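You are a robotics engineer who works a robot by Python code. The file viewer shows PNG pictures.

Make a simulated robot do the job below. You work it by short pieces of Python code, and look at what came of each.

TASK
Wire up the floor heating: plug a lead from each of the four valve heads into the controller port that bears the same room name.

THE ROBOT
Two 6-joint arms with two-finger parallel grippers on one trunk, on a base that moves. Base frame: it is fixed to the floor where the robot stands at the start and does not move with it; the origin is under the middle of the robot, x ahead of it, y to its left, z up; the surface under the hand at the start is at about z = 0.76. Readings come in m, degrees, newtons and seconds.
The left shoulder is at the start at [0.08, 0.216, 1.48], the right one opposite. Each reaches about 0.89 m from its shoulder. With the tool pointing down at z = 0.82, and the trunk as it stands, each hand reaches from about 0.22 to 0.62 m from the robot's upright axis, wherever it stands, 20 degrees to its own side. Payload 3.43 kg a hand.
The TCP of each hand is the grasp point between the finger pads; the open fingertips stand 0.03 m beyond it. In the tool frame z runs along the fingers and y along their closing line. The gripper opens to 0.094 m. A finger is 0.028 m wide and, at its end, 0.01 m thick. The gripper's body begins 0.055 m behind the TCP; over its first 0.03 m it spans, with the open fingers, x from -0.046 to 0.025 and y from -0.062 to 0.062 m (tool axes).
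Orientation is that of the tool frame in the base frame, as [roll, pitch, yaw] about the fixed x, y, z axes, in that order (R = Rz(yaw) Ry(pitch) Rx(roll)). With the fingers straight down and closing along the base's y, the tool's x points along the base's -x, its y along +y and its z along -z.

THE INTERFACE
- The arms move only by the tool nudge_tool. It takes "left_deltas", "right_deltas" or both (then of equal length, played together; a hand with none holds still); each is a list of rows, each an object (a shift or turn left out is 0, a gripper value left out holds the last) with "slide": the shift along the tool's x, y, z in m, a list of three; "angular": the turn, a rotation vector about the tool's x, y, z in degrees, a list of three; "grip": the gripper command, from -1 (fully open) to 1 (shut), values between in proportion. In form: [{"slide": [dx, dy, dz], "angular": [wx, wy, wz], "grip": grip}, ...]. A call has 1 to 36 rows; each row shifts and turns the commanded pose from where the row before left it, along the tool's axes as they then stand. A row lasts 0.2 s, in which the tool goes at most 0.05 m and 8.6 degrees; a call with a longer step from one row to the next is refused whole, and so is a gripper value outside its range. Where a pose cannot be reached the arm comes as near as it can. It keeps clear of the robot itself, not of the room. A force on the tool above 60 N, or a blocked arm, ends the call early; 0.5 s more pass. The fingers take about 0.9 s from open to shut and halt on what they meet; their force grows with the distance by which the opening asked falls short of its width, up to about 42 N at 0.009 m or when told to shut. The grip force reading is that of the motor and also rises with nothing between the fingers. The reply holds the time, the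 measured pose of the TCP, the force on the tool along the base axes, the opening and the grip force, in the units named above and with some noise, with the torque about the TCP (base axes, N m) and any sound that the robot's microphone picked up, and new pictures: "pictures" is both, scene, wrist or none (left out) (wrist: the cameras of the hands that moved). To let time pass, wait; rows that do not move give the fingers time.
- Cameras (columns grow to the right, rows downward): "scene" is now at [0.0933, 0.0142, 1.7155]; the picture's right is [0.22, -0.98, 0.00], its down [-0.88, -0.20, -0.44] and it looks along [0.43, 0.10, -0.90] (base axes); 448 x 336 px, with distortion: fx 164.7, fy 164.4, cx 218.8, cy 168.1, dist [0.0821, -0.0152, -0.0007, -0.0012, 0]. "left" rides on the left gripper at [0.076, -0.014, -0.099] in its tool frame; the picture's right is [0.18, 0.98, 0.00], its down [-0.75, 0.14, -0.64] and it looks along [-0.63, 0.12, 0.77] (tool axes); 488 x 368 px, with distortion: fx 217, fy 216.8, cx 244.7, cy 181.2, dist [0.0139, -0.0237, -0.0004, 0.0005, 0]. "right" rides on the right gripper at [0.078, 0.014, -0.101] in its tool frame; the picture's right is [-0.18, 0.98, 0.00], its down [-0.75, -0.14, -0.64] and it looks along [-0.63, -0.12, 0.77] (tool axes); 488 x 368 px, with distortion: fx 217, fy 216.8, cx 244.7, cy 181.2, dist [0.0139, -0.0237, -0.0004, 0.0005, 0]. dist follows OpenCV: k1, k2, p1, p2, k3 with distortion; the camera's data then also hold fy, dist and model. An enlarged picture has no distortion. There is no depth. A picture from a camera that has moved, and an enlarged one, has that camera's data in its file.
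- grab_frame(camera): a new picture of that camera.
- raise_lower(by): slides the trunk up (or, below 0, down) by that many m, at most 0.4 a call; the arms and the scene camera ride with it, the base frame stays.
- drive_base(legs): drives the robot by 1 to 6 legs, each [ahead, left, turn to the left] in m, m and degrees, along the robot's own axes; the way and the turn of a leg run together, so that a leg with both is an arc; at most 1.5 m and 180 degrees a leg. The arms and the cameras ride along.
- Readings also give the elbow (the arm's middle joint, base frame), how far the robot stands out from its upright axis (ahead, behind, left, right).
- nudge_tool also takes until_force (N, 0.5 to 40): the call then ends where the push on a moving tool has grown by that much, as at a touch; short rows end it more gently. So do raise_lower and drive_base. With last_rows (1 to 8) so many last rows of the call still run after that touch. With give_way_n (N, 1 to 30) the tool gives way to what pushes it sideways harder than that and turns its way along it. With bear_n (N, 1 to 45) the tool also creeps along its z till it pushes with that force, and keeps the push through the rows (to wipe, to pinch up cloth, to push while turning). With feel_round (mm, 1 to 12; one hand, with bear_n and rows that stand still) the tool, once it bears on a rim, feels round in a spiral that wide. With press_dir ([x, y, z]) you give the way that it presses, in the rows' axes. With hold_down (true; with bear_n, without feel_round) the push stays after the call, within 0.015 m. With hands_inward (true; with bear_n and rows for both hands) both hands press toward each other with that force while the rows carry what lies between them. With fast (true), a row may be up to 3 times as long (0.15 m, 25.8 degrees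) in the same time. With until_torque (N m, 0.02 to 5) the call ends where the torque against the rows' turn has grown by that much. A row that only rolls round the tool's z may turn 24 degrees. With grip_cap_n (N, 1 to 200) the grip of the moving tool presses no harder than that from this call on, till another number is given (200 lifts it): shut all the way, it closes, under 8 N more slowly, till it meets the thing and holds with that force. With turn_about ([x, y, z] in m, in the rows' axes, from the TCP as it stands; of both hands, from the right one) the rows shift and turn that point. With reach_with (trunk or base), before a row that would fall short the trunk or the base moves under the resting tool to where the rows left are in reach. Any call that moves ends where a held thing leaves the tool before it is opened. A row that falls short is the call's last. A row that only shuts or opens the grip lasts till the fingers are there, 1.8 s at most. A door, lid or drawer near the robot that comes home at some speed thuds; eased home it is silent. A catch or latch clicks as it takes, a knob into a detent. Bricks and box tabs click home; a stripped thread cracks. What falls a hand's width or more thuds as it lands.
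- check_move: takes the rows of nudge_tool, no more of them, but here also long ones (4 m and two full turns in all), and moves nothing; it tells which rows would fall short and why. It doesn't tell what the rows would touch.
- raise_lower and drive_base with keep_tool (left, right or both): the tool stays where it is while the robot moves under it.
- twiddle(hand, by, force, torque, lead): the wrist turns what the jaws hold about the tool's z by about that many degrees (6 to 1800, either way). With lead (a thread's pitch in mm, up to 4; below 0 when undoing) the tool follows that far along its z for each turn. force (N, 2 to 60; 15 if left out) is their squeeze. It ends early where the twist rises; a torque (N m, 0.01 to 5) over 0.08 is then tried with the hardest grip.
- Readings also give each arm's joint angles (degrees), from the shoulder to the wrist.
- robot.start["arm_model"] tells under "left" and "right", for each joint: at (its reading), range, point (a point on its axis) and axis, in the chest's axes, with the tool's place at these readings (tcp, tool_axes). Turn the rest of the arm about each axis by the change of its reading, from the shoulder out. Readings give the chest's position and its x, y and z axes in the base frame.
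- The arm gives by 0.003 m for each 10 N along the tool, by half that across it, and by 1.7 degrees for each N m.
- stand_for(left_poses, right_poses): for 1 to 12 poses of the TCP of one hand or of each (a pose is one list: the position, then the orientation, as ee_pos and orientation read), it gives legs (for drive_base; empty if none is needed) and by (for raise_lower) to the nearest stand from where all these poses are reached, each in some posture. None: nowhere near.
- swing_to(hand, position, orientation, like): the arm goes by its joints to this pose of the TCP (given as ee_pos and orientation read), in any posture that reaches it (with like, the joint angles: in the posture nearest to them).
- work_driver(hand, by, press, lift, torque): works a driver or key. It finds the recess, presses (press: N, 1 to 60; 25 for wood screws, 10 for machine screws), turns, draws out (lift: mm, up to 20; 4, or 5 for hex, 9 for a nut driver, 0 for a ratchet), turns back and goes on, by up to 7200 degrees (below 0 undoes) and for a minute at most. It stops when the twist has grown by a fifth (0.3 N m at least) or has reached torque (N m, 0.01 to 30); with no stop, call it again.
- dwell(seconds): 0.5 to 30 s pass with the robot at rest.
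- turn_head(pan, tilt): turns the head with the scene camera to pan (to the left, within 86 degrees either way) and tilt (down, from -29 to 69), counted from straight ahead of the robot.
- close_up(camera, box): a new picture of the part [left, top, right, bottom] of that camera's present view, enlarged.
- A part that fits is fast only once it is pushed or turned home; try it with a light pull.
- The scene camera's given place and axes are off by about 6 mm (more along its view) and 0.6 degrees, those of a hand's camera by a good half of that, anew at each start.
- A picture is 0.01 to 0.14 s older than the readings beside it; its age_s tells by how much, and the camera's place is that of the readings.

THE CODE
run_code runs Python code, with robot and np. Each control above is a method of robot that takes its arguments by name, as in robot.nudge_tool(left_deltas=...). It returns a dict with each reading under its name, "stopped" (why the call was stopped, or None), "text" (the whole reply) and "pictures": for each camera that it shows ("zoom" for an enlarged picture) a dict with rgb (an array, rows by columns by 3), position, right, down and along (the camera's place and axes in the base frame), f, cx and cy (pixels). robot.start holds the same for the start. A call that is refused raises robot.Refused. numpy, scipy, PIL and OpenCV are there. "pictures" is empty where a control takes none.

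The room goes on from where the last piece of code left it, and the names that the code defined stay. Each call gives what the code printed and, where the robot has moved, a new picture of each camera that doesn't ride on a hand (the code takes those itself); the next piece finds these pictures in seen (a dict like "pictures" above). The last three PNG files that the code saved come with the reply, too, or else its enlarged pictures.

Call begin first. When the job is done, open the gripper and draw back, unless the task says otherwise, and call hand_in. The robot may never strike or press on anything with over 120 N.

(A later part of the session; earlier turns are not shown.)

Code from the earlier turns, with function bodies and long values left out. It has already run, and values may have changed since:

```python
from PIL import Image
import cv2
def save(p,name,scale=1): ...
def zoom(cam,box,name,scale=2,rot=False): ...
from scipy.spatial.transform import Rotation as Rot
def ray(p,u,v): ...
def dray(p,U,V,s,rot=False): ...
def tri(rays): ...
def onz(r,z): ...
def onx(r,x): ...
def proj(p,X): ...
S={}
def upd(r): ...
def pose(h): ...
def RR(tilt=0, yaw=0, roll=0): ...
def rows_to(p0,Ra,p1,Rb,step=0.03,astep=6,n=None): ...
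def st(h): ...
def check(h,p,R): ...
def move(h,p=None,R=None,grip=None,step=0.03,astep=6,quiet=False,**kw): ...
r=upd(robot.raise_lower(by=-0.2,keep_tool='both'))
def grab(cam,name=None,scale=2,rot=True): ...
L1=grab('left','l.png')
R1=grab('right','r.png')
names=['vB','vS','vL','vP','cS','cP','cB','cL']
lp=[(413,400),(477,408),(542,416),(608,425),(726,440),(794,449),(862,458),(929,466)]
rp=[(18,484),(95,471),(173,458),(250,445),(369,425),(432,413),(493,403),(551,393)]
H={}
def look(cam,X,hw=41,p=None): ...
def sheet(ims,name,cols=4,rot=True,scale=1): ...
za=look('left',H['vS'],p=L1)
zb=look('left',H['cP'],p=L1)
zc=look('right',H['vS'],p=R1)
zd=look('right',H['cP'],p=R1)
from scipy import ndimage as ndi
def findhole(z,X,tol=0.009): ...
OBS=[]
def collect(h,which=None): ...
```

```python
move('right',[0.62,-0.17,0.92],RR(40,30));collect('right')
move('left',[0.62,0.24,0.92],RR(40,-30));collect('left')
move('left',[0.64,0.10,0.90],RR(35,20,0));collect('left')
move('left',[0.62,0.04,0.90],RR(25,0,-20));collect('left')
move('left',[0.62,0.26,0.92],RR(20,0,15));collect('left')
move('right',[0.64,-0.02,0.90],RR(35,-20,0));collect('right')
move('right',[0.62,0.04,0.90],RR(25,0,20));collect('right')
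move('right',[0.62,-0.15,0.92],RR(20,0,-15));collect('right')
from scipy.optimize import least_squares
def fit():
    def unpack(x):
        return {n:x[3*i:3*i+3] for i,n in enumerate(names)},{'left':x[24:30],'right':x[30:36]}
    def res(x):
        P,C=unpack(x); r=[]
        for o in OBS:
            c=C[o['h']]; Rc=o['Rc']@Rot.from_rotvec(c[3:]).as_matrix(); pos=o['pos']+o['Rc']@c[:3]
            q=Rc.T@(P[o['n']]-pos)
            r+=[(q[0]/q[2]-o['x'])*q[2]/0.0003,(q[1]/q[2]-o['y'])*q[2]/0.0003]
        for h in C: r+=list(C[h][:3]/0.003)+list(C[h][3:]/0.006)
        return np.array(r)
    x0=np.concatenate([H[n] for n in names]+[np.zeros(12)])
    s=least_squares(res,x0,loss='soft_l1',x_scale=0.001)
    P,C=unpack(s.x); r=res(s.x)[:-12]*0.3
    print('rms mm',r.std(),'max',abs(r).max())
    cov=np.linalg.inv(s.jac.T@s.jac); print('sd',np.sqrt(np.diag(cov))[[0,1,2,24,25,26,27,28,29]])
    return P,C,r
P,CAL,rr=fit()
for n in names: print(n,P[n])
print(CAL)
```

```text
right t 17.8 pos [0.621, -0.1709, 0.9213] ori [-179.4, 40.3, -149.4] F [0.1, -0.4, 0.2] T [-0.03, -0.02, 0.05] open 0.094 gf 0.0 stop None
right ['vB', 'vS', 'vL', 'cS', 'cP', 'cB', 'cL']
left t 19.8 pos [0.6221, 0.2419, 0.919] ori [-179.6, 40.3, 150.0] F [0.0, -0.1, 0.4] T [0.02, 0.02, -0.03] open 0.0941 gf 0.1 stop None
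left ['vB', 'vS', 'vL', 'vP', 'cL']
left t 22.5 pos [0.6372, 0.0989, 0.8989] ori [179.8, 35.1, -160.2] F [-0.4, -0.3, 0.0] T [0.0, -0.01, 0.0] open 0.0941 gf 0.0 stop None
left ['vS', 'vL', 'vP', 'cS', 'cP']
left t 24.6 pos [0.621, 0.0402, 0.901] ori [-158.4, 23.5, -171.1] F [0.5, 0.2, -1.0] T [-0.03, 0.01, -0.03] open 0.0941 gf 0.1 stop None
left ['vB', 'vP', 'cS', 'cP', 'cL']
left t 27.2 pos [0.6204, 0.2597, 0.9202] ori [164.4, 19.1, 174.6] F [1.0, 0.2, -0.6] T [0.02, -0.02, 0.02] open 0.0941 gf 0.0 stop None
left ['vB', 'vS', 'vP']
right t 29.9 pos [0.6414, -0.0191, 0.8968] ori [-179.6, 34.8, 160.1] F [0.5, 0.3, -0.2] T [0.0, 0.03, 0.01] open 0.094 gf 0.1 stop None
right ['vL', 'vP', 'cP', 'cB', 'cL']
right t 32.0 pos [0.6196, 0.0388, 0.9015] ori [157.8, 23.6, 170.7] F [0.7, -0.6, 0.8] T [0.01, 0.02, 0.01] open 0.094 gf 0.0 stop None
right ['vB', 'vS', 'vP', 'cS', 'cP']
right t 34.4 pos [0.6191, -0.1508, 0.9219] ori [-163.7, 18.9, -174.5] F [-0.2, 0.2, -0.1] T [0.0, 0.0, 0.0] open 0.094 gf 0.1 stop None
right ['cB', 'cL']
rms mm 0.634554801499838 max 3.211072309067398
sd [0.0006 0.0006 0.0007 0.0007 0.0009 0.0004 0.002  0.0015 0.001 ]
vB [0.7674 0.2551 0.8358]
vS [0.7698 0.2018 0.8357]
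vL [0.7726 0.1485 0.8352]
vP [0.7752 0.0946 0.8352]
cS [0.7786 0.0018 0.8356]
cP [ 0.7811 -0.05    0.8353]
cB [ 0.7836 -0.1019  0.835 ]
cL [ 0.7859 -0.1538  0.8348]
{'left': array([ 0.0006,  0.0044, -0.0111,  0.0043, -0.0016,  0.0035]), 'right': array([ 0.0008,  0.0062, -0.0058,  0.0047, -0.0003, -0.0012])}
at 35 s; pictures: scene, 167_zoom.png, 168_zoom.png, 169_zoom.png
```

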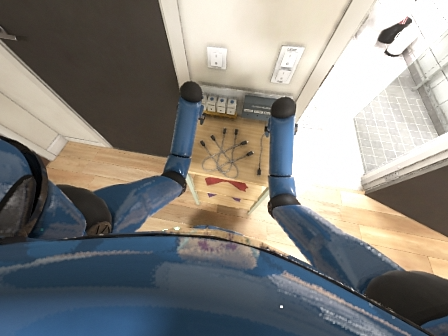

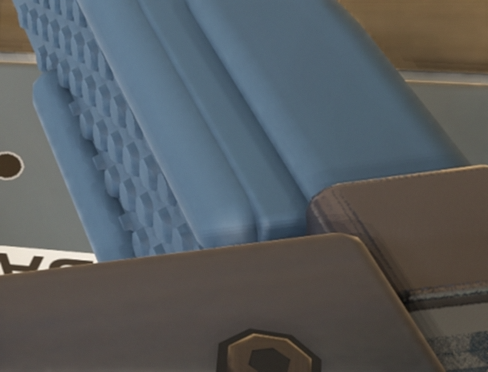

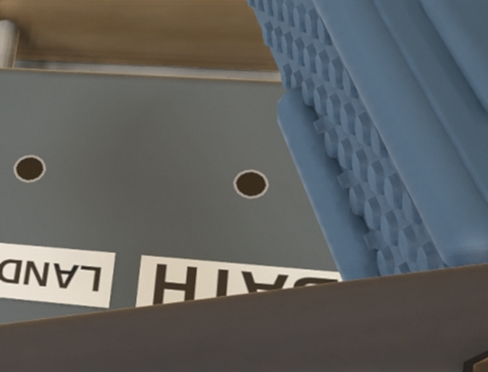

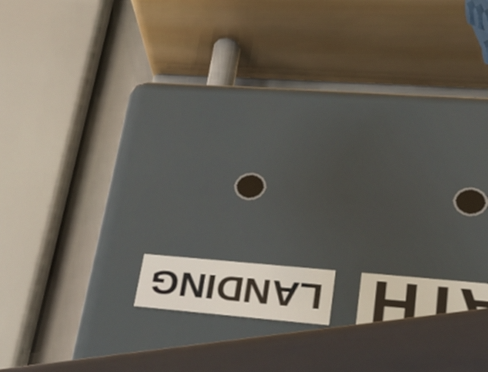

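```python
views=[]
for o in OBS:
    k=(o['h'],tuple(o['tp']))
    if k not in views: views.append(k)
    o['v']=views.index(k)
for v,k in enumerate(views):
    print(k[0],np.array(k[1]),' '.join('%s(%.1f,%.1f)'%(o['n'],rr[2*i],rr[2*i+1]) for i,o in enumerate(OBS) if o['v']==v))
for o in OBS[::9]:
    print(o['h'],o['tR'].T@(o['pos']-o['tp']),(o['tR'].T@o['Rc']).T.ravel())
```

```text
left [0.5805 0.1693 0.9484] vB(-0.6,-0.1) vS(-0.4,-0.1) vL(-0.0,-0.3) vP(-0.0,-0.1) cS(-0.2,-0.0) cP(-0.3,-0.2) cB(-0.1,-0.3) cL(0.2,-0.3)
right [ 0.5796 -0.0692  0.9516] vB(0.0,-0.1) vS(0.3,-0.0) vL(0.5,-0.2) vP(0.3,0.0) cS(0.1,0.4) cP(0.0,0.2) cB(-0.1,0.1) cL(-0.3,0.1)
left [0.6599 0.1893 0.9016] vB(0.3,0.6) vS(0.5,0.7) vL(1.0,0.5) cS(0.5,0.7) cP(1.0,0.6)
right [ 0.6617 -0.0797  0.8999] vL(-0.1,0.6) vP(-0.1,0.8) cP(-0.1,0.8) cB(-0.2,0.6) cL(-0.5,0.6)
left [0.6603 0.12   0.9189] vB(0.1,0.1) vL(0.3,0.0) vP(-0.0,0.1)
right [ 0.6585 -0.1392  0.9209] vL(0.3,0.1) vP(0.1,0.3) cP(0.4,0.2) cB(0.2,0.1) cL(0.1,0.0)
right [ 0.6211 -0.1709  0.9209] vB(-0.4,-0.1) vS(-0.3,-0.0) vL(-0.2,-0.3) cS(0.2,0.1) cP(0.2,-0.1) cB(0.1,-0.2) cL(0.2,-0.2)
left [0.6223 0.2414 0.9189] vB(-3.2,1.7) vS(-2.5,1.8) vL(-1.5,1.5) vP(-1.2,1.7) cL(-0.1,1.8)
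left [0.6371 0.0993 0.8992] vS(-0.1,-0.2) vL(-0.2,-0.4) vP(-0.6,-0.3) cS(-1.5,-0.2) cP(-1.6,-0.3)
left [0.621  0.0403 0.901 ] vB(1.6,0.1) vP(0.8,-0.2) cS(0.1,-0.1) cP(0.1,-0.3) cL(0.1,-0.3)
left [0.6206 0.2592 0.9203] vB(0.2,-0.2) vS(0.4,-0.0) vP(0.7,-0.0)
right [ 0.6416 -0.0195  0.897 ] vL(-0.4,-0.2) vP(-0.2,-0.2) cP(0.3,0.0) cB(0.4,-0.3) cL(0.5,-0.1)
right [0.619  0.0394 0.9015] vB(-0.8,-0.3) vS(-0.2,-0.5) vP(0.0,-0.8) cS(-0.2,-0.5) cP(-0.3,-0.5)
right [ 0.6195 -0.1506  0.9216] cB(-0.0,0.1) cL(-0.1,0.1)
left [ 0.0759 -0.0128 -0.1008] [ 0.1832  0.9831 -0.0015 -0.7525  0.1393 -0.6437 -0.6326  0.1189  0.7653]
right [ 0.0778  0.0141 -0.1003] [-0.1844  0.9828  0.     -0.754  -0.1414 -0.6415 -0.6305 -0.1184  0.7671]
left [ 0.077  -0.013  -0.0992] [ 0.1825  0.9832 -0.0007 -0.7533  0.1394 -0.6428 -0.6319  0.1178  0.7661]
left [ 0.0775 -0.0123 -0.0994] [ 0.1849  0.9828  0.0002 -0.7531  0.1419 -0.6425 -0.6315  0.1186  0.7664]
right [ 0.0785  0.0158 -0.1026] [-0.1869  0.9825  0.0036 -0.7546 -0.1412 -0.6409 -0.629  -0.1226  0.7676]
left [ 0.0776 -0.0131 -0.1   ] [ 0.1849  0.9827  0.0007 -0.7521  0.1419 -0.6435 -0.6324  0.1185  0.7655]
left [ 0.0758 -0.0144 -0.0983] [ 0.1819  0.9833  0.0012 -0.7541  0.1403 -0.6417 -0.6312  0.1159  0.767 ]
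right [ 0.0775  0.0132 -0.1029] [-0.1847  0.9828  0.0004 -0.7531 -0.1413 -0.6426 -0.6314 -0.1191  0.7663]
at 35 s; pictures: none, as the robot has not moved
```

```python
CT={}
for h in('left','right'):
    os_=[o for o in OBS if o['h']==h]
    CT[h]=(np.mean([o['tR'].T@(o['pos']-o['tp']) for o in os_],0),Rot.from_matrix([o['tR'].T@o['Rc'] for o in os_]).mean().as_matrix())
print(CT)
def fit2(usetool,focal,vs=None):
    nv=len(views)
    def res(x):
        r=[]
        for o in OBS:
            j=0 if o['h']=='left' else 1
            c=x[24+9*j:33+9*j]
            if usetool: R_=o['tR']@CT[o['h']][1]; p_=o['tp']+o['tR']@CT[o['h']][0]
            else: R_=o['Rc']; p_=o['pos']
            Rc=R_@Rot.from_rotvec(c[3:6]).as_matrix(); pos=p_+R_@c[:3]
            if vs: pos=pos+x[42+3*o['v']:45+3*o['v']]
            i=names.index(o['n']); q=Rc.T@(x[3*i:3*i+3]-pos)
            r2=o['x']**2+o['y']**2
            k=1+c[6]+c[7]*r2
            r+=[(q[0]/q[2]-o['x']*k)*q[2]/0.0002,(q[1]/q[2]-o['y']*k)*q[2]/0.0002]
        for j in(0,1):
            c=x[24+9*j:33+9*j]; r+=list(c[:3]/0.003)+list(c[3:6]/0.006)+list(c[6:]/(0.02 if focal else 1e-6))
        r+=list(x[42:]/(vs or 1e-6))
        return np.array(r)
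    x0=np.concatenate([P[n] for n in names]+[np.zeros(18+3*nv)])
    s=least_squares(res,x0,x_scale=0.001,max_nfev=15)
    r=res(s.x)[:2*len(OBS)]*0.2
    print('tool',usetool,'focal',focal,'vs',vs,'rms',r.std().round(3),abs(r).max().round(2),'cost',round(s.cost))
    print(s.x[[0,1,2,21,22,23]]);print(s.x[24:33],s.x[33:42])
    return s.x
for a in [(False,False),(False,True),(True,False),(True,True),(False,True,0.001),(True,True,0.001)]:
    x=fit2(*a)
```

```text
{'left': (array([ 0.0763, -0.0133, -0.0996]), array([[ 0.1832, -0.7531, -0.6319],
       [ 0.9831,  0.1401,  0.1181],
       [-0.0005, -0.6429,  0.766 ]])), 'right': (array([ 0.0779,  0.0143, -0.1015]), array([[-0.1846, -0.7535, -0.631 ],
       [ 0.9828, -0.1411, -0.1191],
       [ 0.0007, -0.6421,  0.7666]]))}
tool False focal False vs None rms 0.566 1.65 cost 581
[ 0.7696  0.2562  0.8348  0.7861 -0.1532  0.835 ]
[ 0.0004  0.0043 -0.0108  0.0028 -0.0009  0.0028 -0.      0.     -0.    ] [ 0.0024  0.0068 -0.0052  0.006  -0.004  -0.0019 -0.      0.      0.    ]
tool False focal True vs None rms 0.56 1.61 cost 572
[ 0.7697  0.2559  0.835   0.7863 -0.1532  0.8353]
[ 0.0003  0.0047 -0.0118  0.0033 -0.0013  0.0025 -0.0052  0.0012  0.    ] [ 0.0021  0.0073 -0.0061  0.0066 -0.0027 -0.0021 -0.0042 -0.0007  0.    ]
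tool True focal False vs None rms 0.651 2.23 cost 764
[ 0.7677  0.256   0.8336  0.7878 -0.1529  0.8339]
[ 0.0005  0.0003 -0.0095 -0.0046  0.0003 -0.0016 -0.     -0.      0.    ] [ 0.0023  0.0076 -0.0042  0.0107 -0.0021 -0.0066  0.     -0.      0.    ]
tool True focal True vs None rms 0.632 2.01 cost 727
[ 0.7682  0.2559  0.8336  0.7881 -0.153   0.8342]
[ 0.0017  0.0008 -0.0136 -0.004  -0.0043 -0.0016 -0.0111 -0.0082  0.    ] [ 0.0024  0.008  -0.0041  0.0108 -0.0026 -0.007   0.0002 -0.0008  0.    ]
tool False focal True vs 0.001 rms 0.06 0.24 cost 19
[ 0.7688  0.2581  0.8321  0.7871 -0.1536  0.8303]
[ 0.0012  0.0014 -0.0068  0.0024  0.0031  0.0058  0.0114  0.0035 -0.    ] [ 0.0016  0.0019 -0.0024  0.002  -0.0024  0.0012  0.008   0.0027 -0.    ]
tool True focal True vs 0.001 rms 0.095 0.41 cost 30
[ 0.768   0.2573  0.8325  0.7882 -0.1527  0.8309]
[ 0.001   0.0003 -0.0072 -0.001   0.0028  0.0032  0.007   0.0006  0.    ] [ 0.0019  0.0025 -0.0028  0.0017 -0.0005 -0.0015  0.002   0.0031  0.    ]
at 35 s; pictures: none, as the robot has not moved
```

```python
X=fit2(False,True,0.001)
H={n:X[3*i:3*i+3].copy() for i,n in enumerate(names)}
for n in names: print(n,H[n])
CAL={'left':X[24:33],'right':X[33:42]}
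def cal(z,h):
    z=dict(z); c=CAL[h]; R_=np.array([z['right'],z['down'],z['along']]).T
    z['position']=np.array(z['position'])+R_@c[:3]
    Rc=R_@Rot.from_rotvec(c[3:6]).as_matrix()
    z['right'],z['down'],z['along']=Rc.T
    z['f']=z['f']/(1+c[6]+0.3*c[7])
    if 'fy' in z: z['fy']=z['fy']/(1+c[6]+0.3*c[7])
    z['h']=h
    return z
_grab=grab
def grab(cam,name=None,scale=2,rot=True):
    p=_grab(cam,name,scale,rot)
    return cal(p,cam) if cam!='scene' else p
_look=look
def look(cam,X,hw=41,p=None):
    z=_look(cam,X,hw,p)
    return cal(z,cam) if cam!='scene' else z
move('left',[0.60,0.16,0.90],RR(0,0))
move('right',[0.60,-0.10,0.90],RR(0,0))
L2=grab('left','l.png');R2=grab('right','r.png')
za=look('left',[0.62,0.17,0.765],p=L2); zb=look('left',[0.70,0.09,0.765],p=L2); zc=look('right',[0.63,-0.005,0.765],p=R2); zd=look('right',[0.575,-0.045,0.765],p=R2)
sheet([z['rgb'] for z in (za,zb,zc,zd)],'a.png',2,scale=1.3)
```

```text
tool False focal True vs 0.001 rms 0.06 0.24 cost 19
[ 0.7688  0.2581  0.8321  0.7871 -0.1536  0.8303]
[ 0.0012  0.0014 -0.0068  0.0024  0.0031  0.0058  0.0114  0.0035 -0.    ] [ 0.0016  0.0019 -0.0024  0.002  -0.0024  0.0012  0.008   0.0027 -0.    ]
vB [0.7688 0.2581 0.8321]
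vS [0.7713 0.2042 0.8318]
vL [0.7739 0.1502 0.8315]
vP [0.7764 0.0961 0.8312]
cS [0.7805 0.0029 0.8309]
cP [ 0.7828 -0.0493  0.8306]
cB [ 0.785  -0.1014  0.8305]
cL [ 0.7871 -0.1536  0.8303]
left t 36.3 pos [0.6042, 0.1771, 0.9031] ori [177.4, 3.8, 179.3] F [-0.6, -0.6, 0.4] T [0.03, -0.01, 0.0] open 0.0941 gf 0.0 stop None
  OFF 0.017879038005440894 4.643980107854526 time_s: 36.3
left_ee_pos: [0.6042, 0.1771, 0.9031]
left_orientation: [177.4, 3.8, 179.3]
left_ft_force: [-0.6, -0.6, 0.4]
left_ft_torque: [0.03, -0.01, 0.0]
left_opening: 0.0941
left_grip_force: 0.0
left_joint angles: [-5.3, 30.6, 0.0, 88.2, -3.3, -115.1, 3.2]
left_elbow: [0.2948, 0.1948, 0.9873]
le
right t 37.8 pos [0.6023, -0.1024, 0.9005] ori [-179.8, 1.4, 179.9] F [-0.8, 0.1, -0.7] T [0.01, -0.01, 0.02] open 0.094 gf 0.0 stop None
at 38 s; pictures: scene, l.png, r.png, a.png
```

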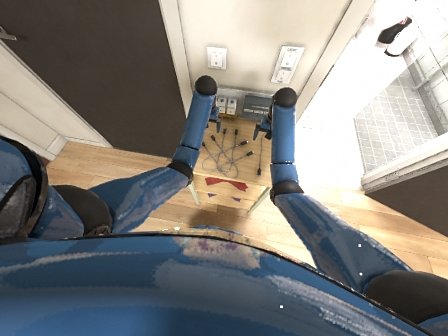

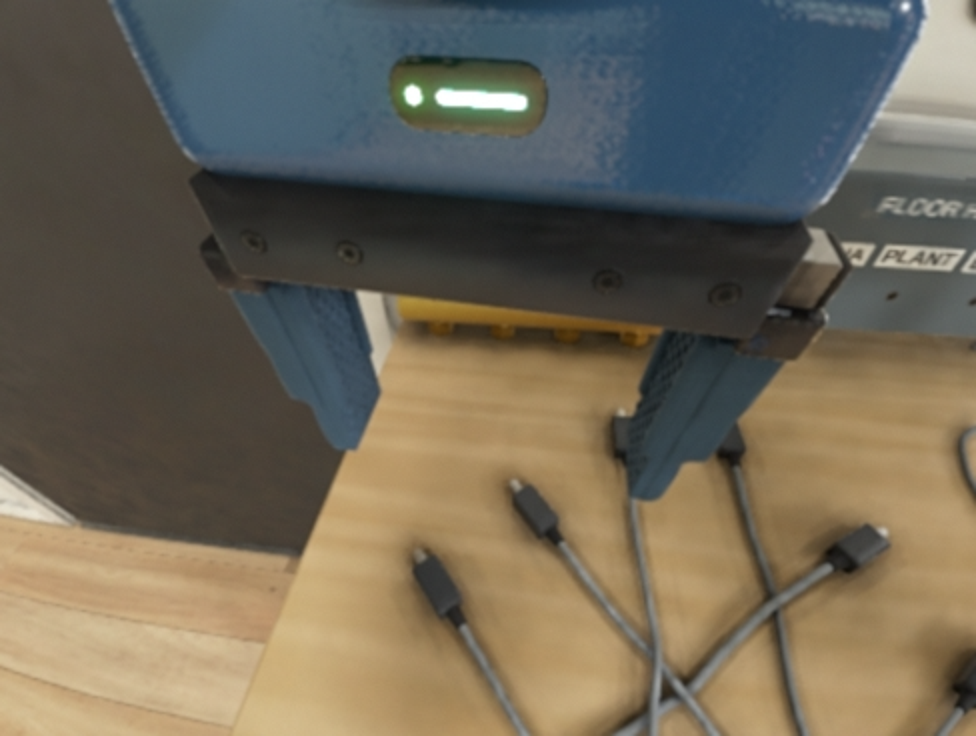

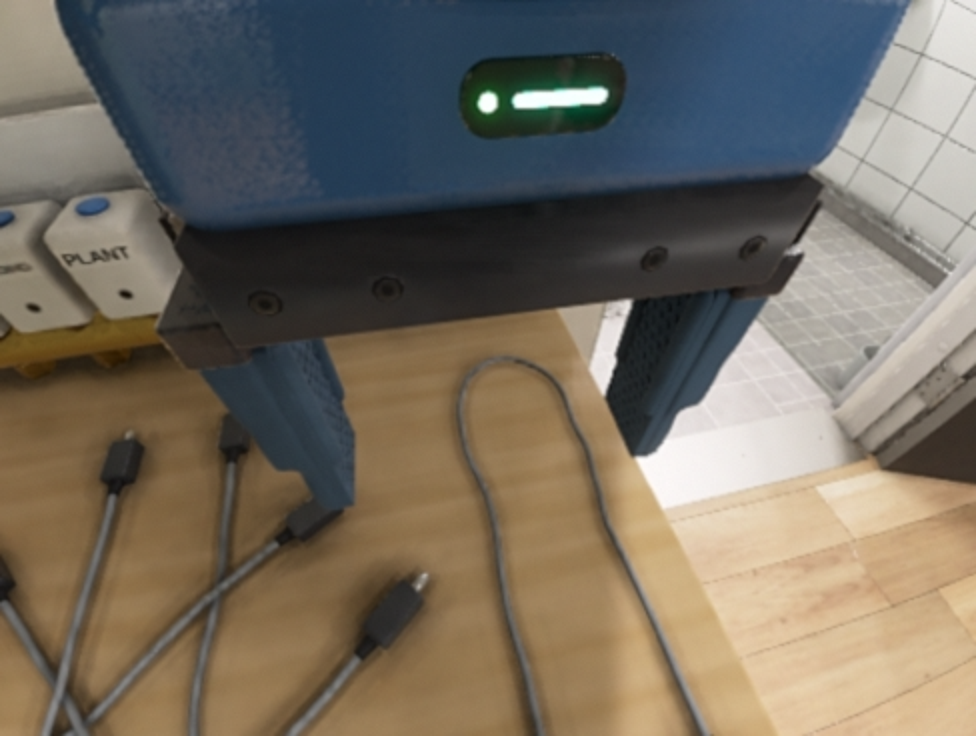

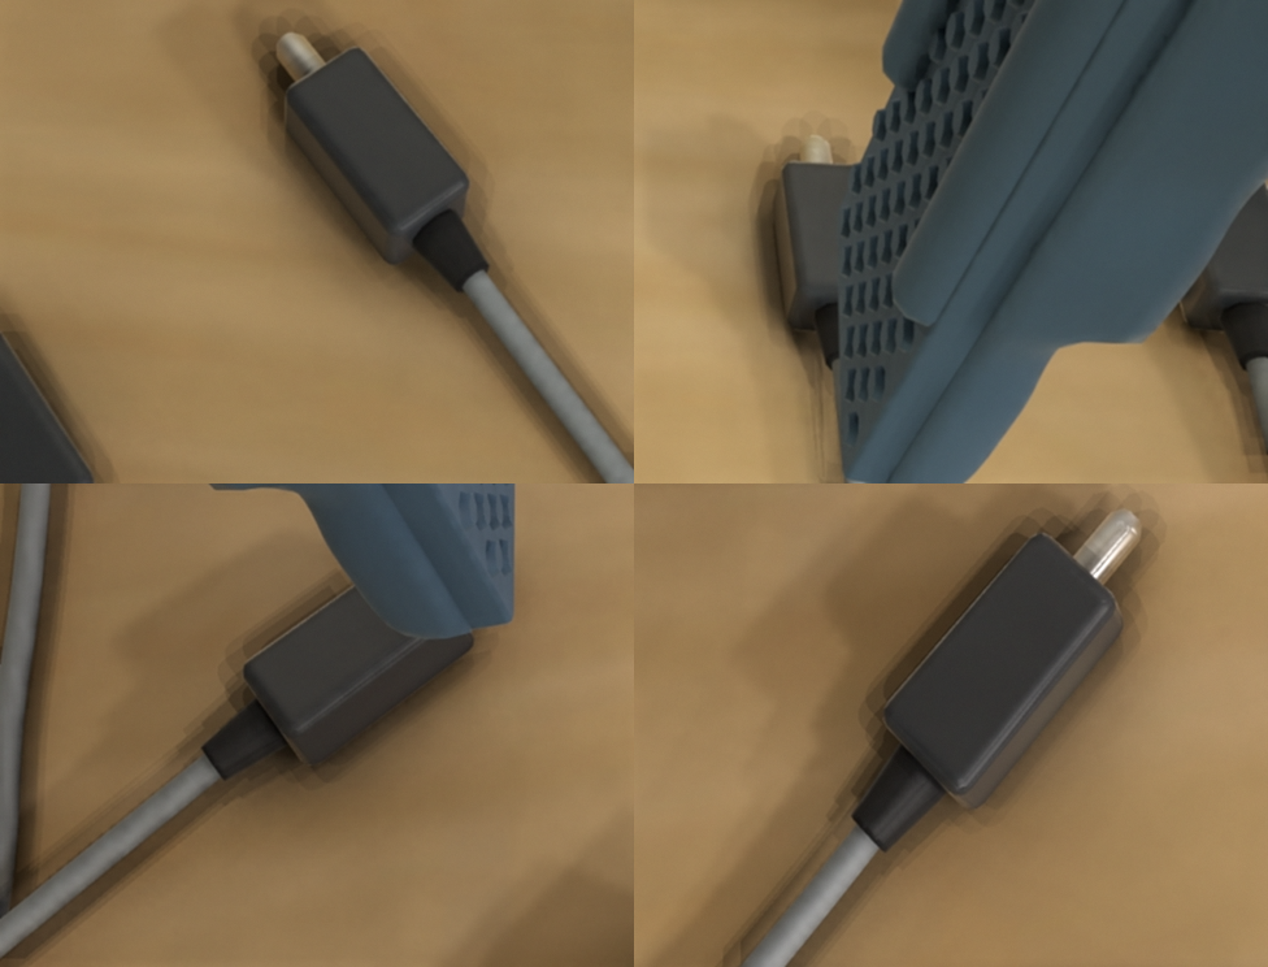

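```python
move('left',[0.56,0.20,0.97],RR(12,0))
move('right',[0.56,-0.16,0.97],RR(12,0))
sc=grab('scene')
print(proj(sc,[0.43,0.25,0.76]),proj(sc,[0.72,-0.1,0.76]))
zs=zoom('scene',[192,125,267,181],'a.png',2.7)
L3=grab('left','l.png');R3=grab('right','r.png')
```

```text
left t 38.2 pos [0.6039, 0.1793, 0.9034] ori [177.2, 3.7, 179.3] F [0.4, -0.3, 0.5] T [-0.02, -0.01, -0.02] open 0.0941 gf 0.1 stop None
  OFF 0.08240910143910074 8.75611039363103 time_s: 38.2
left_ee_pos: [0.6039, 0.1793, 0.9034]
left_orientation: [177.2, 3.7, 179.3]
left_ft_force: [0.4, -0.3, 0.5]
left_ft_torque: [-0.02, -0.01, -0.02]
left_opening: 0.0941
left_grip_force: 0.1
left_joint angles: [-5.2, 30.6, 0.0, 88.3, -3.3, -115.2, 3.1]
left_elbow: [0.2948, 0.1948, 0.9873]

right t 38.9 pos [0.6024, -0.1031, 0.9] ori [-180.0, 1.9, 179.8] F [0.3, 0.7, 1.1] T [0.01, 0.02, 0.01] open 0.094 gf 0.1 stop None
  OFF 0.09967632617627915 10.101974874558858 time_s: 38.9
left_ee_pos: [0.6034, 0.1775, 0.9037]
left_orientation: [177.4, 3.9, 179.3]
left_ft_force: [-0.1, -0.3, -0.1]
left_ft_torque: [-0.02, -0.03, 0.04]
left_opening: 0.0941
left_grip_force: 0.1
left_joint angles: [-5.2, 30.5, 0.0, 88.5, -3.3, -115.3, 3.1]
left_elbow: [0.2948, 0.1948, 0.9873]
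[188.3958 165.8435] [263.0991 133.2601]
at 39 s; pictures: scene, a.png, l.png, r.png
```

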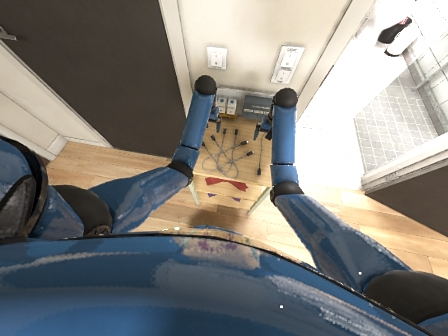

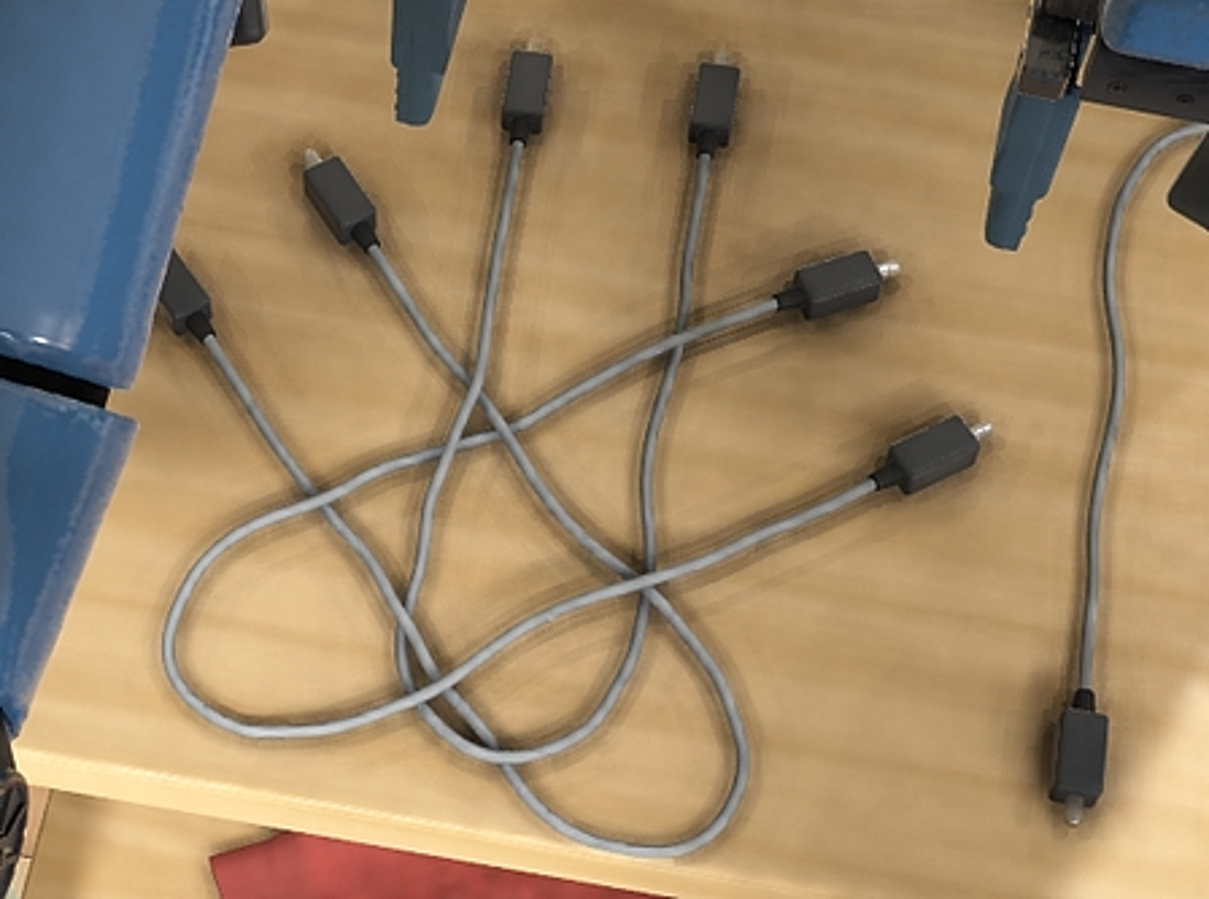

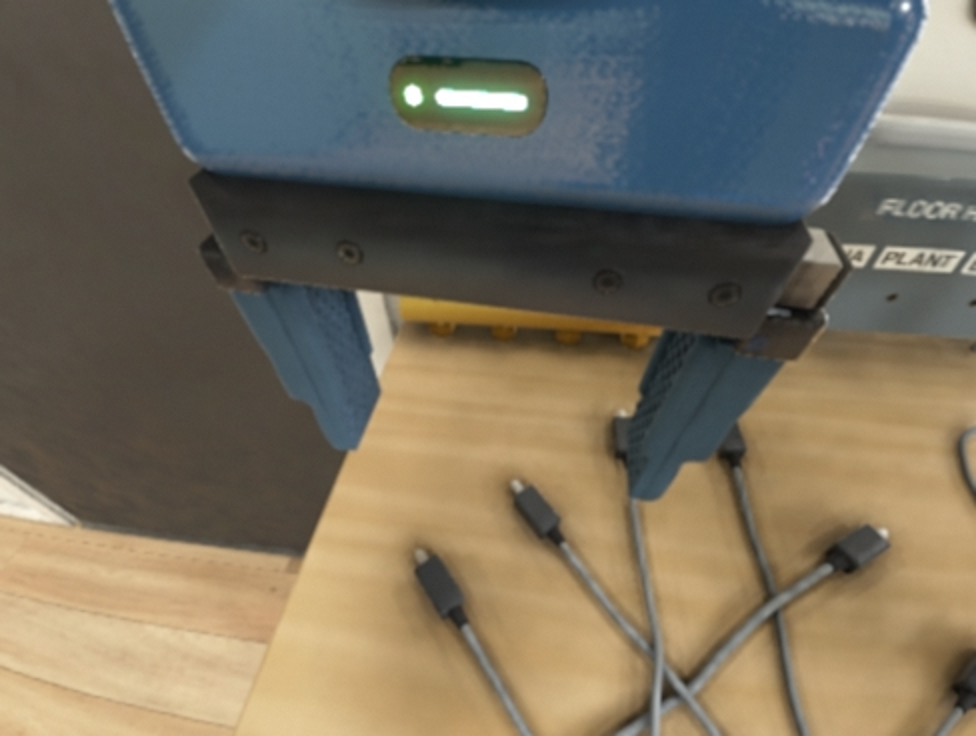

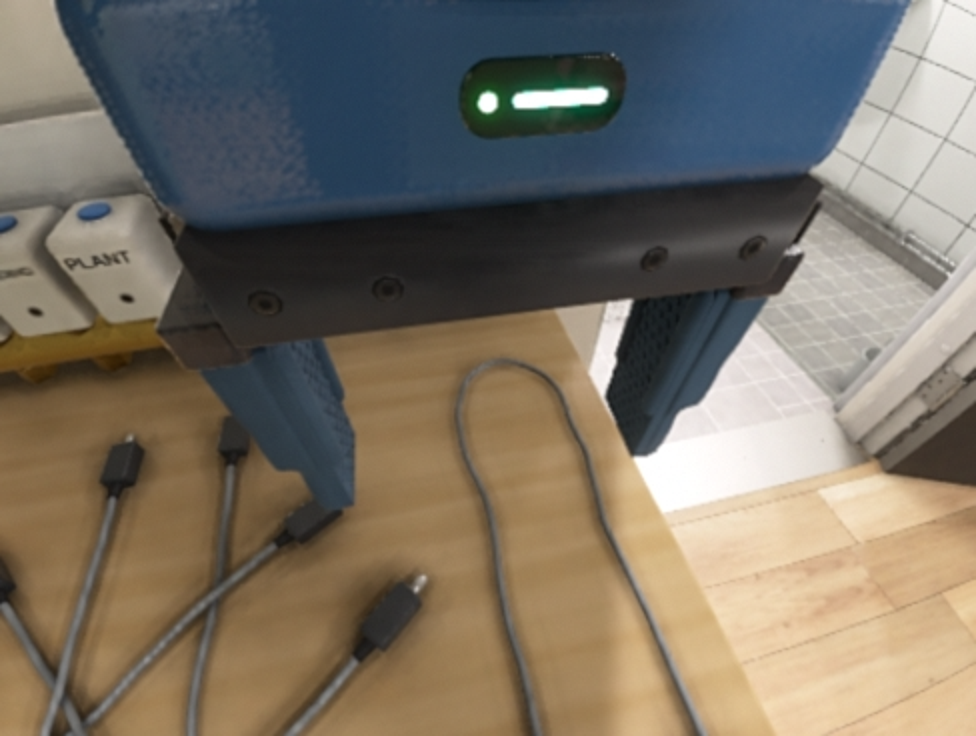

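```python
def tail(r):
    t=r['text'].split('\n')
    keys=('time_s','left_','right_','trunk travel','robot x','stands out','chest','head pan')
    return ' | '.join(l for l in t if not l.startswith(keys))
def move(h,p=None,R=None,grip=None,step=0.03,astep=6,quiet=False,**kw):
    p0,Ra=pose(h)
    p=p0 if p is None else np.array(p,float); R=Ra if R is None else R
    rows=rows_to(p0,Ra,p,R,step,astep)
    if grip is not None: rows[0]['grip']=float(grip)
    for i in range(0,len(rows),36):
        r=upd(robot.nudge_tool(**{h+'_deltas':rows[i:i+36]},**kw))
        if r['stopped']: break
    if not quiet: st(h)
    p1,R1=pose(h)
    e=np.linalg.norm(p1-p); ea=np.degrees(Rot.from_matrix(R1.T@R).magnitude())
    if (e>0.004 or ea>1.5) and not quiet: print('  OFF %.4f %.1f'%(e,ea),S[h+'_joint angles'])
    if tail(r): print('  ',tail(r))
    return r
print(check('left',[0.56,0.20,0.97],RR(12,0)))
r=upd(robot.raise_lower(by=0.06)); print(tail(r))
move('left',None,RR(20,0)); move('right',None,RR(20,0))
print(S['left_joint angles'],S['right_joint angles'])
```

```text
left hand would fall short: row 1, 2, 3, 4, 5, 6, 7, 8, 9, 10 (row 1: joint 5 at its end (1 is at the shoulder); short by 0.006 m and 0.0 degrees; the last pose is in reach with the trunk moved by 0.1 m; with reach_with the robot looks for a place from which the rows are in reach)

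left t 41.1 pos [0.6043, 0.179, 0.963] ori [-179.7, 20.3, -179.5] F [-0.5, 0.3, 0.0] T [-0.02, -0.01, -0.01] open 0.0941 gf 0.0 stop None
   left joints allow a turn about the tool's z of: [170.0, -160.0]
right t 42.3 pos [0.6012, -0.1035, 0.9616] ori [-179.9, 20.0, -179.7] F [0.1, -0.6, -0.5] T [0.03, 0.01, 0.03] open 0.094 gf 0.0 stop None
   right joints allow a turn about the tool's z of: [160.0, -180.0]
[-4.6, 21.5, 0.0, 101.5, -1.4, -102.7, 4.4] [-14.0, 23.0, 0.0, 98.6, -4.9, -102.2, 11.9]
at 42 s; pictures: scene
```

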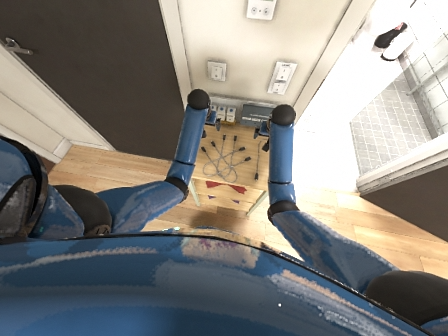

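```python
move('left',[0.63,0.16,0.87],RR(20,-30)); move('right',[0.63,-0.06,0.87],RR(20,35))
upd(robot.dwell(seconds=0.5))
L4=grab('left','l.png');R4=grab('right','r.png')
za=look('left',[0.70,0.054,0.768],p=L4); zb=look('right',[0.70,0.054,0.768],p=R4)
zc=look('left',H['vP']+[0,0,0.02],p=L4,hw=60); zd=look('right',H['vP']+[0,0,0.02],p=R4,hw=60)
sheet([z['rgb'] for z in (za,zb,zc,zd)],'a.png',2,scale=1.4)
```

```text
left t 44.1 pos [0.6301, 0.1592, 0.8706] ori [179.9, 20.0, 150.1] F [-0.3, 0.3, 0.1] T [0.0, -0.05, 0.0] open 0.0941 gf 0.1 stop None
   left joints allow a turn about the tool's z of: [140.0, -200.0]
right t 45.9 pos [0.6308, -0.0606, 0.869] ori [-179.4, 20.0, -144.8] F [-0.1, 0.2, 0.4] T [0.01, 0.01, 0.0] open 0.094 gf 0.0 stop None
   right joints allow a turn about the tool's z of: [190.0, -150.0]
at 46 s; pictures: scene, l.png, r.png, a.png
```

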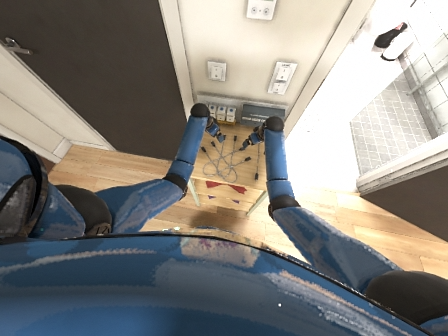

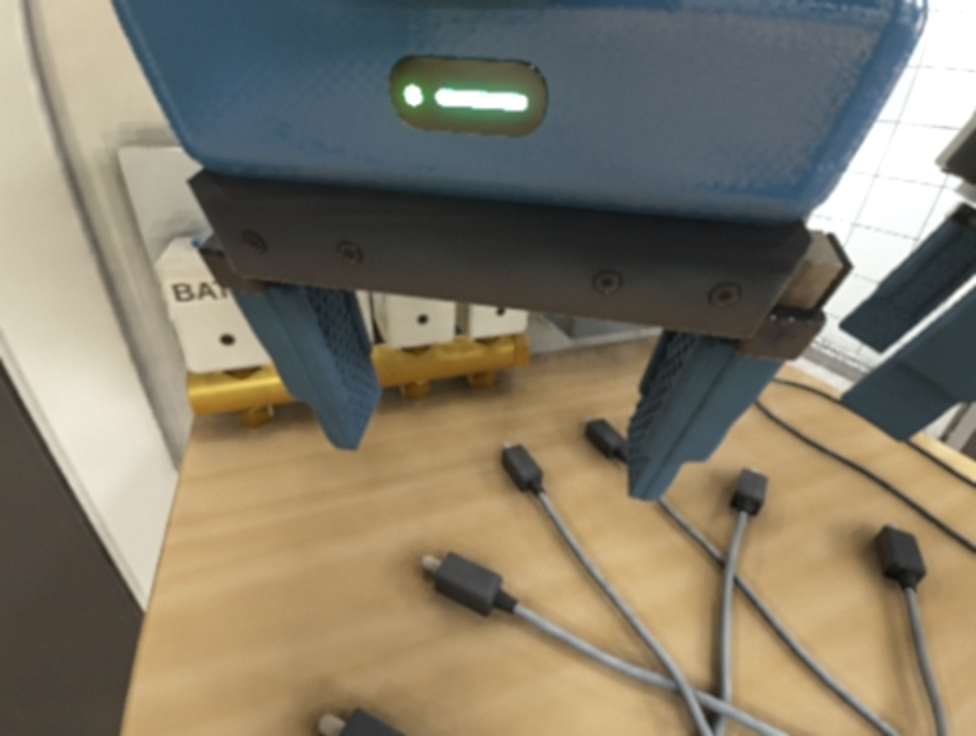

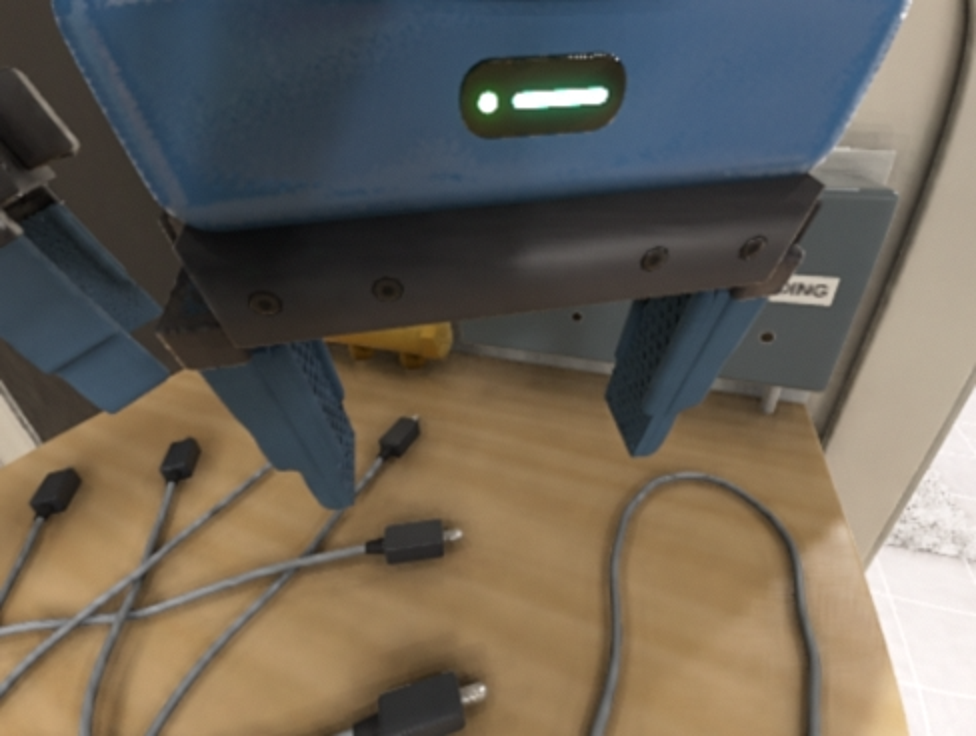

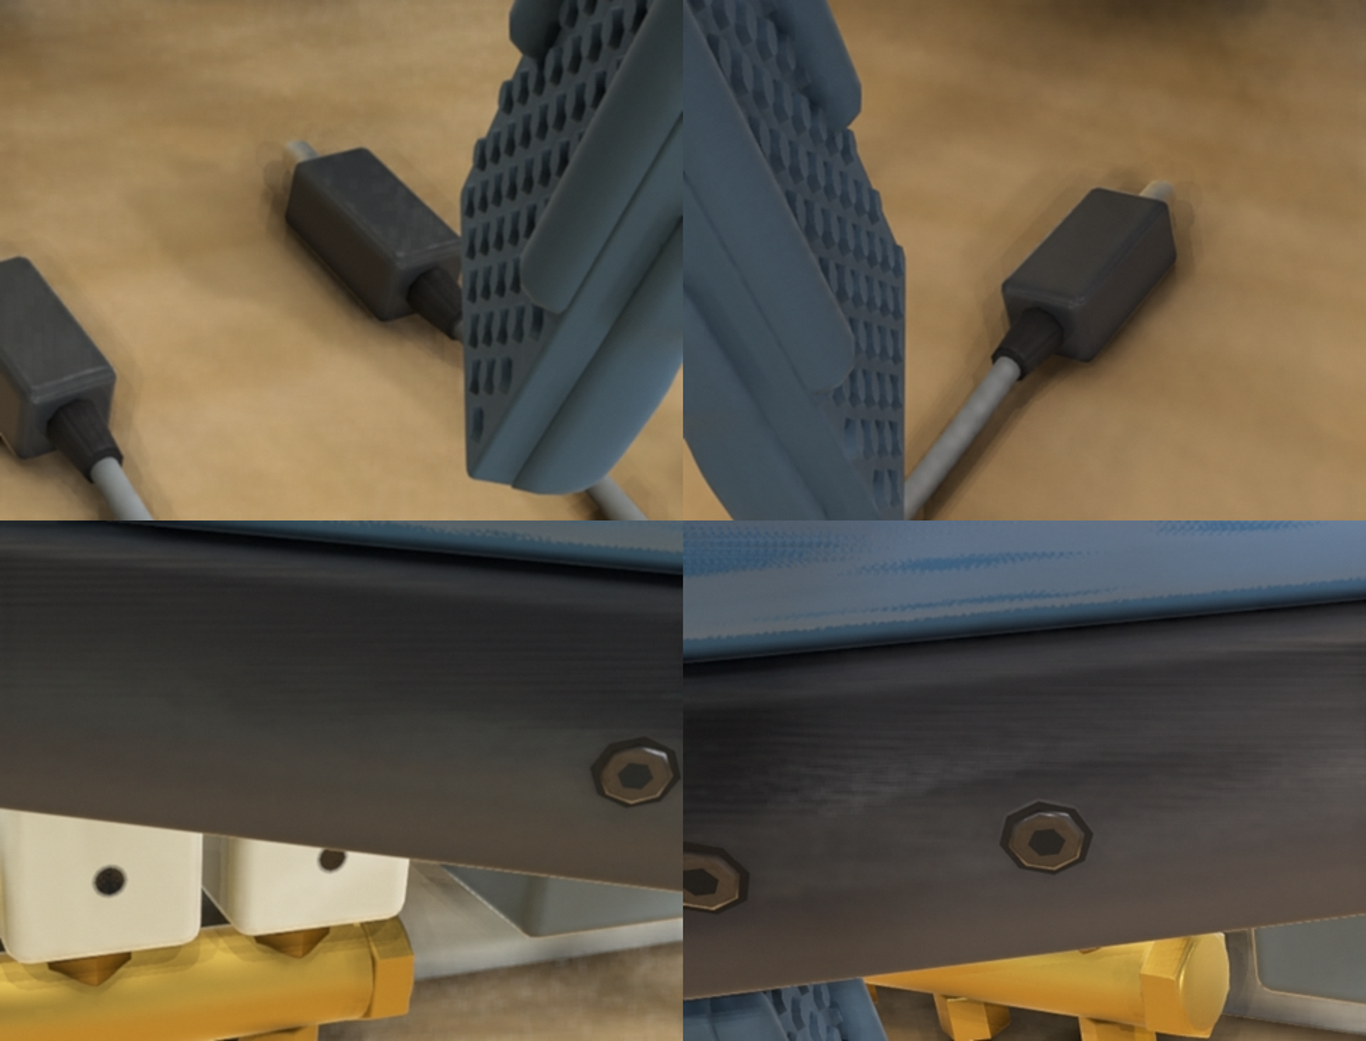

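```python
fl,e=tri([dray(za,296,163,1.4,True),dray(zb,412,187,1.4,True)]);print(fl,e)
fr,e=tri([dray(za,364,147,1.4,True),dray(zb,485,201,1.4,True)]);print(fr,e)
rl,e=tri([dray(za,393,263,1.4,True),dray(zb,319,285,1.4,True)]);print(rl,e)
print(np.linalg.norm(fl-fr),np.linalg.norm(fl-rl))
def onplane(r,p0,n):
    o,d=r; return o+d*((np.array(p0)-o)@n)/(d@n)
print('bottom',onplane(dray(za,382,321,1.4,True),rl,np.cross(fl-rl,[0,0,1])),onplane(dray(za,285,218,1.4,True),rl,np.cross(fl-rl,[0,0,1])))
zc=look('right',[0.632,-0.008,0.768],p=R4); zd=look('left',[0.632,-0.008,0.768],p=L4); ze=look('left',[0.628,0.178,0.768],p=L4); zf=look('right',[0.628,0.178,0.768],p=R4)
sheet([z['rgb'] for z in (zc,zd,ze,zf)],'a.png',2,scale=1.4)
```

```text
[0.7178 0.0513 0.7709] [0.0008, 0.0008]
[0.7186 0.0379 0.771 ] [0.0007, 0.0007]
[0.6919 0.0502 0.7709] [0.0009, 0.0009]
0.013401042911510414 0.025900903726833166
bottom [0.6917 0.0502 0.7608] [0.7181 0.0513 0.7605]
at 46 s; pictures: a.png
```

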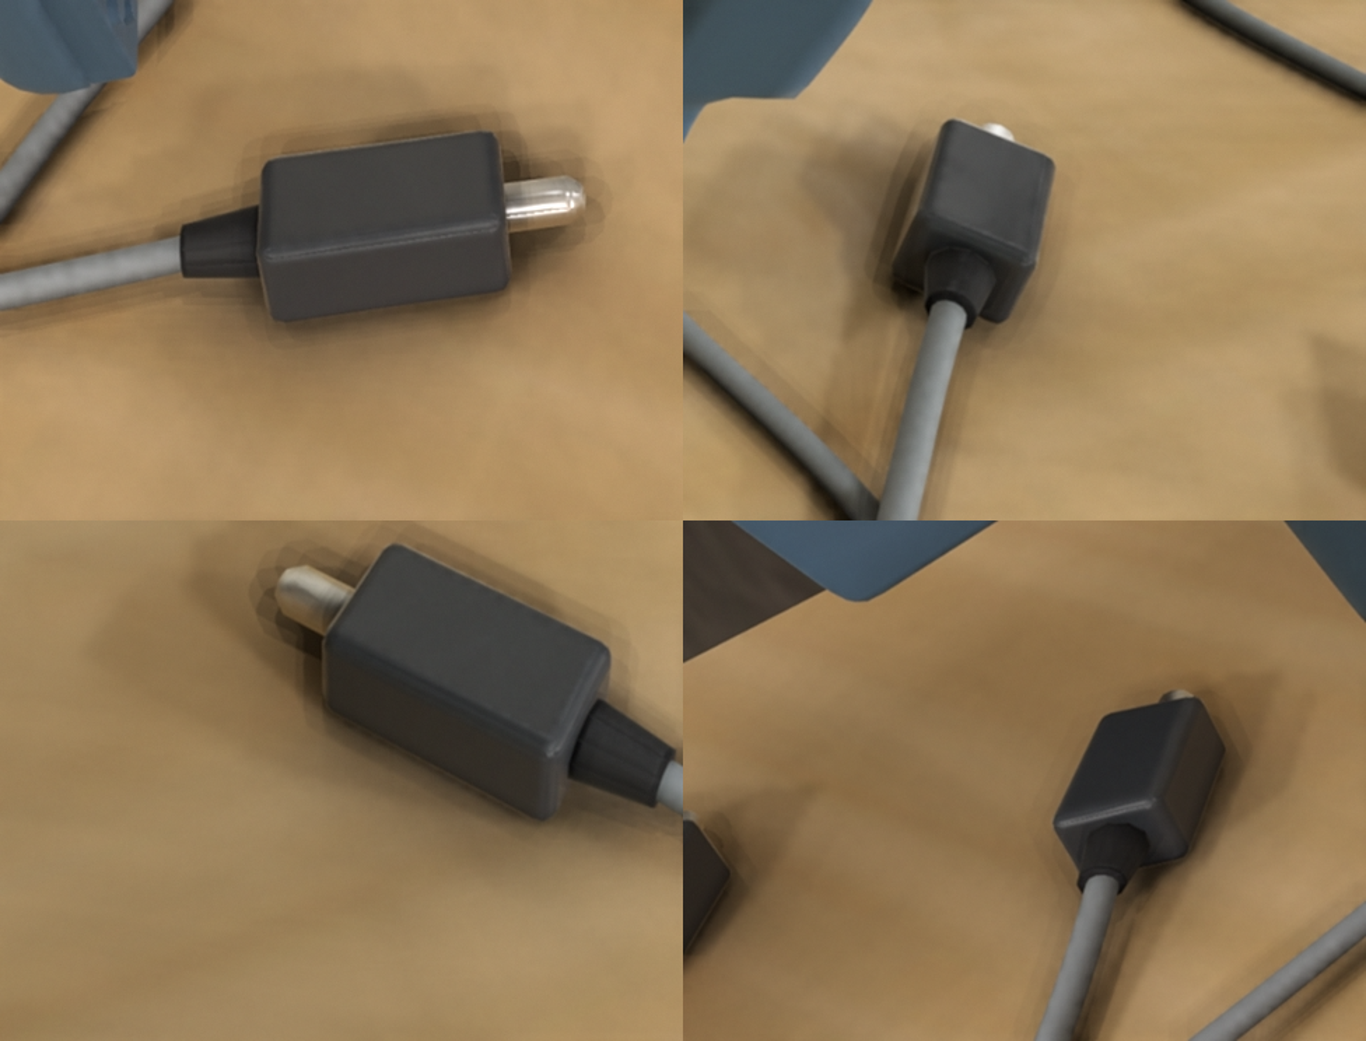

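```python
def nres(x,grp):
    n=Rot.from_euler('yz',x[:2],degrees=True).as_matrix(); r=[]
    for o in OBS:
        if o['n'][0]!=grp: continue
        q=o['Rc'].T@(H[o['n']]-o['pos']); B=o['Rc'].T@n[:,1:]
        J=(B[:2]-np.outer(q[:2]/q[2],B[2]))/q[2]
        Ji=np.linalg.inv(J); C=Ji@o['C']@Ji.T
        t=np.trace(C); r+=[(C[0,0]-C[1,1])/t,2*C[0,1]/t,(np.sqrt(t*2)*2-x[2]*1e-3)*30]
    return np.array(r)
for g in 'vc':
    s=least_squares(nres,[0,3,6],args=(g,),loss='soft_l1',f_scale=0.02);print(g,s.x,s.fun.std())
print('row yaw',np.degrees(np.arctan2(H['vP'][0]-H['vB'][0],H['vB'][1]-H['vP'][1])),np.degrees(np.arctan2(H['cL'][0]-H['cS'][0],H['cS'][1]-H['cL'][1])))
# plug model: origin at centre of the front face of body, x along pin
from scipy.spatial import ConvexHull
from scipy.optimize import minimize
DIM=dict(L=0.027,W=0.014,T=0.012,r=0.0012,bl=0.009,b0=0.004,b1=0.0028,pl=0.010,pr=0.00275)
sph=np.array([[np.cos(a)*np.cos(b),np.sin(a)*np.cos(b),np.sin(b)] for a in np.linspace(0,2*np.pi,12,endpoint=False) for b in np.linspace(-np.pi/2,np.pi/2,7)])
circ=np.array([[0,np.cos(a),np.sin(a)] for a in np.linspace(0,2*np.pi,20,endpoint=False)])
def parts(D):
    r=D['r']
    cs=np.array([[x,y,z] for x in(-r,-D['L']+r) for y in(-D['W']/2+r,D['W']/2-r) for z in(-D['T']/2+r,D['T']/2-r)])
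    body=(cs[:,None]+r*sph[None]).reshape(-1,3)
    boot=np.vstack([circ*D['b0']+[-D['L'],0,0],circ*D['b1']+[-D['L']-D['bl'],0,0]])
    pin=np.vstack([circ*D['pr'],circ*D['pr']+[D['pl']-0.002,0,0],circ*D['pr']*0.55+[D['pl'],0,0]])
    return body,boot,pin
def pj(z,Xs):
    d=Xs-z['position']; w=d@z['along']
    return np.stack([z['cx']+z['f']*(d@z['right'])/w,z['cy']+z['f']*(d@z['down'])/w],1)
def hull2(z,Xs):
    return cv2.convexHull(pj(z,Xs).astype(np.float32))[:,0]
def render(z,p,R,D=DIM,which=(0,1)):
    m=np.zeros((z['rgb'].shape[0]*2,z['rgb'].shape[1]*2),np.uint8)
    ps=parts(D)
    for k in which:
        cv2.fillConvexPoly(m,np.round((hull2(z,ps[k]@R.T+p)*2+0.5)*16).astype(np.int32),255,cv2.LINE_8,4)
    return cv2.resize(m,None,fx=0.5,fy=0.5,interpolation=cv2.INTER_AREA)/255.
def darkmask(z):
    a=cv2.GaussianBlur(np.asarray(z['rgb']).astype(np.float32),(0,0),1.0)
    rb=(a[...,0]-a[...,2])/(a.sum(2)/3+8); g=a.mean(2)
    return ((rb<0.33)&(rb>-0.17)&(g<92)).astype(np.float32)
def overlay(z,p,R,D=DIM):
    im=np.asarray(z['rgb']).astype(np.uint8).copy()
    for k,ps in enumerate(parts(D)):
        cv2.polylines(im,[np.round(hull2(z,ps@R.T+p)*16).astype(np.int32)],True,[(0,255,0),(0,255,255),(255,0,0)][k],1,cv2.LINE_AA,4)
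    return im
def Rz(a): return Rot.from_euler('z',a,degrees=True).as_matrix()
ZT=0.760
zl=[(za,[0.718,0.045,0.766],2),(zb,[0.718,0.045,0.766],2)]
sheet([darkmask(z)[...,None]*np.ones(3)*255 for z in (zc,zd,ze,zf)],'a.png',2)
```

```text
v [-0.521   3.3463  6.8691] 0.01004149070446201
c [-2.6376  2.3969  5.8917] 0.020497355852228075
row yaw 2.708210448443779 2.4305235542582304
at 46 s; pictures: a.png
```

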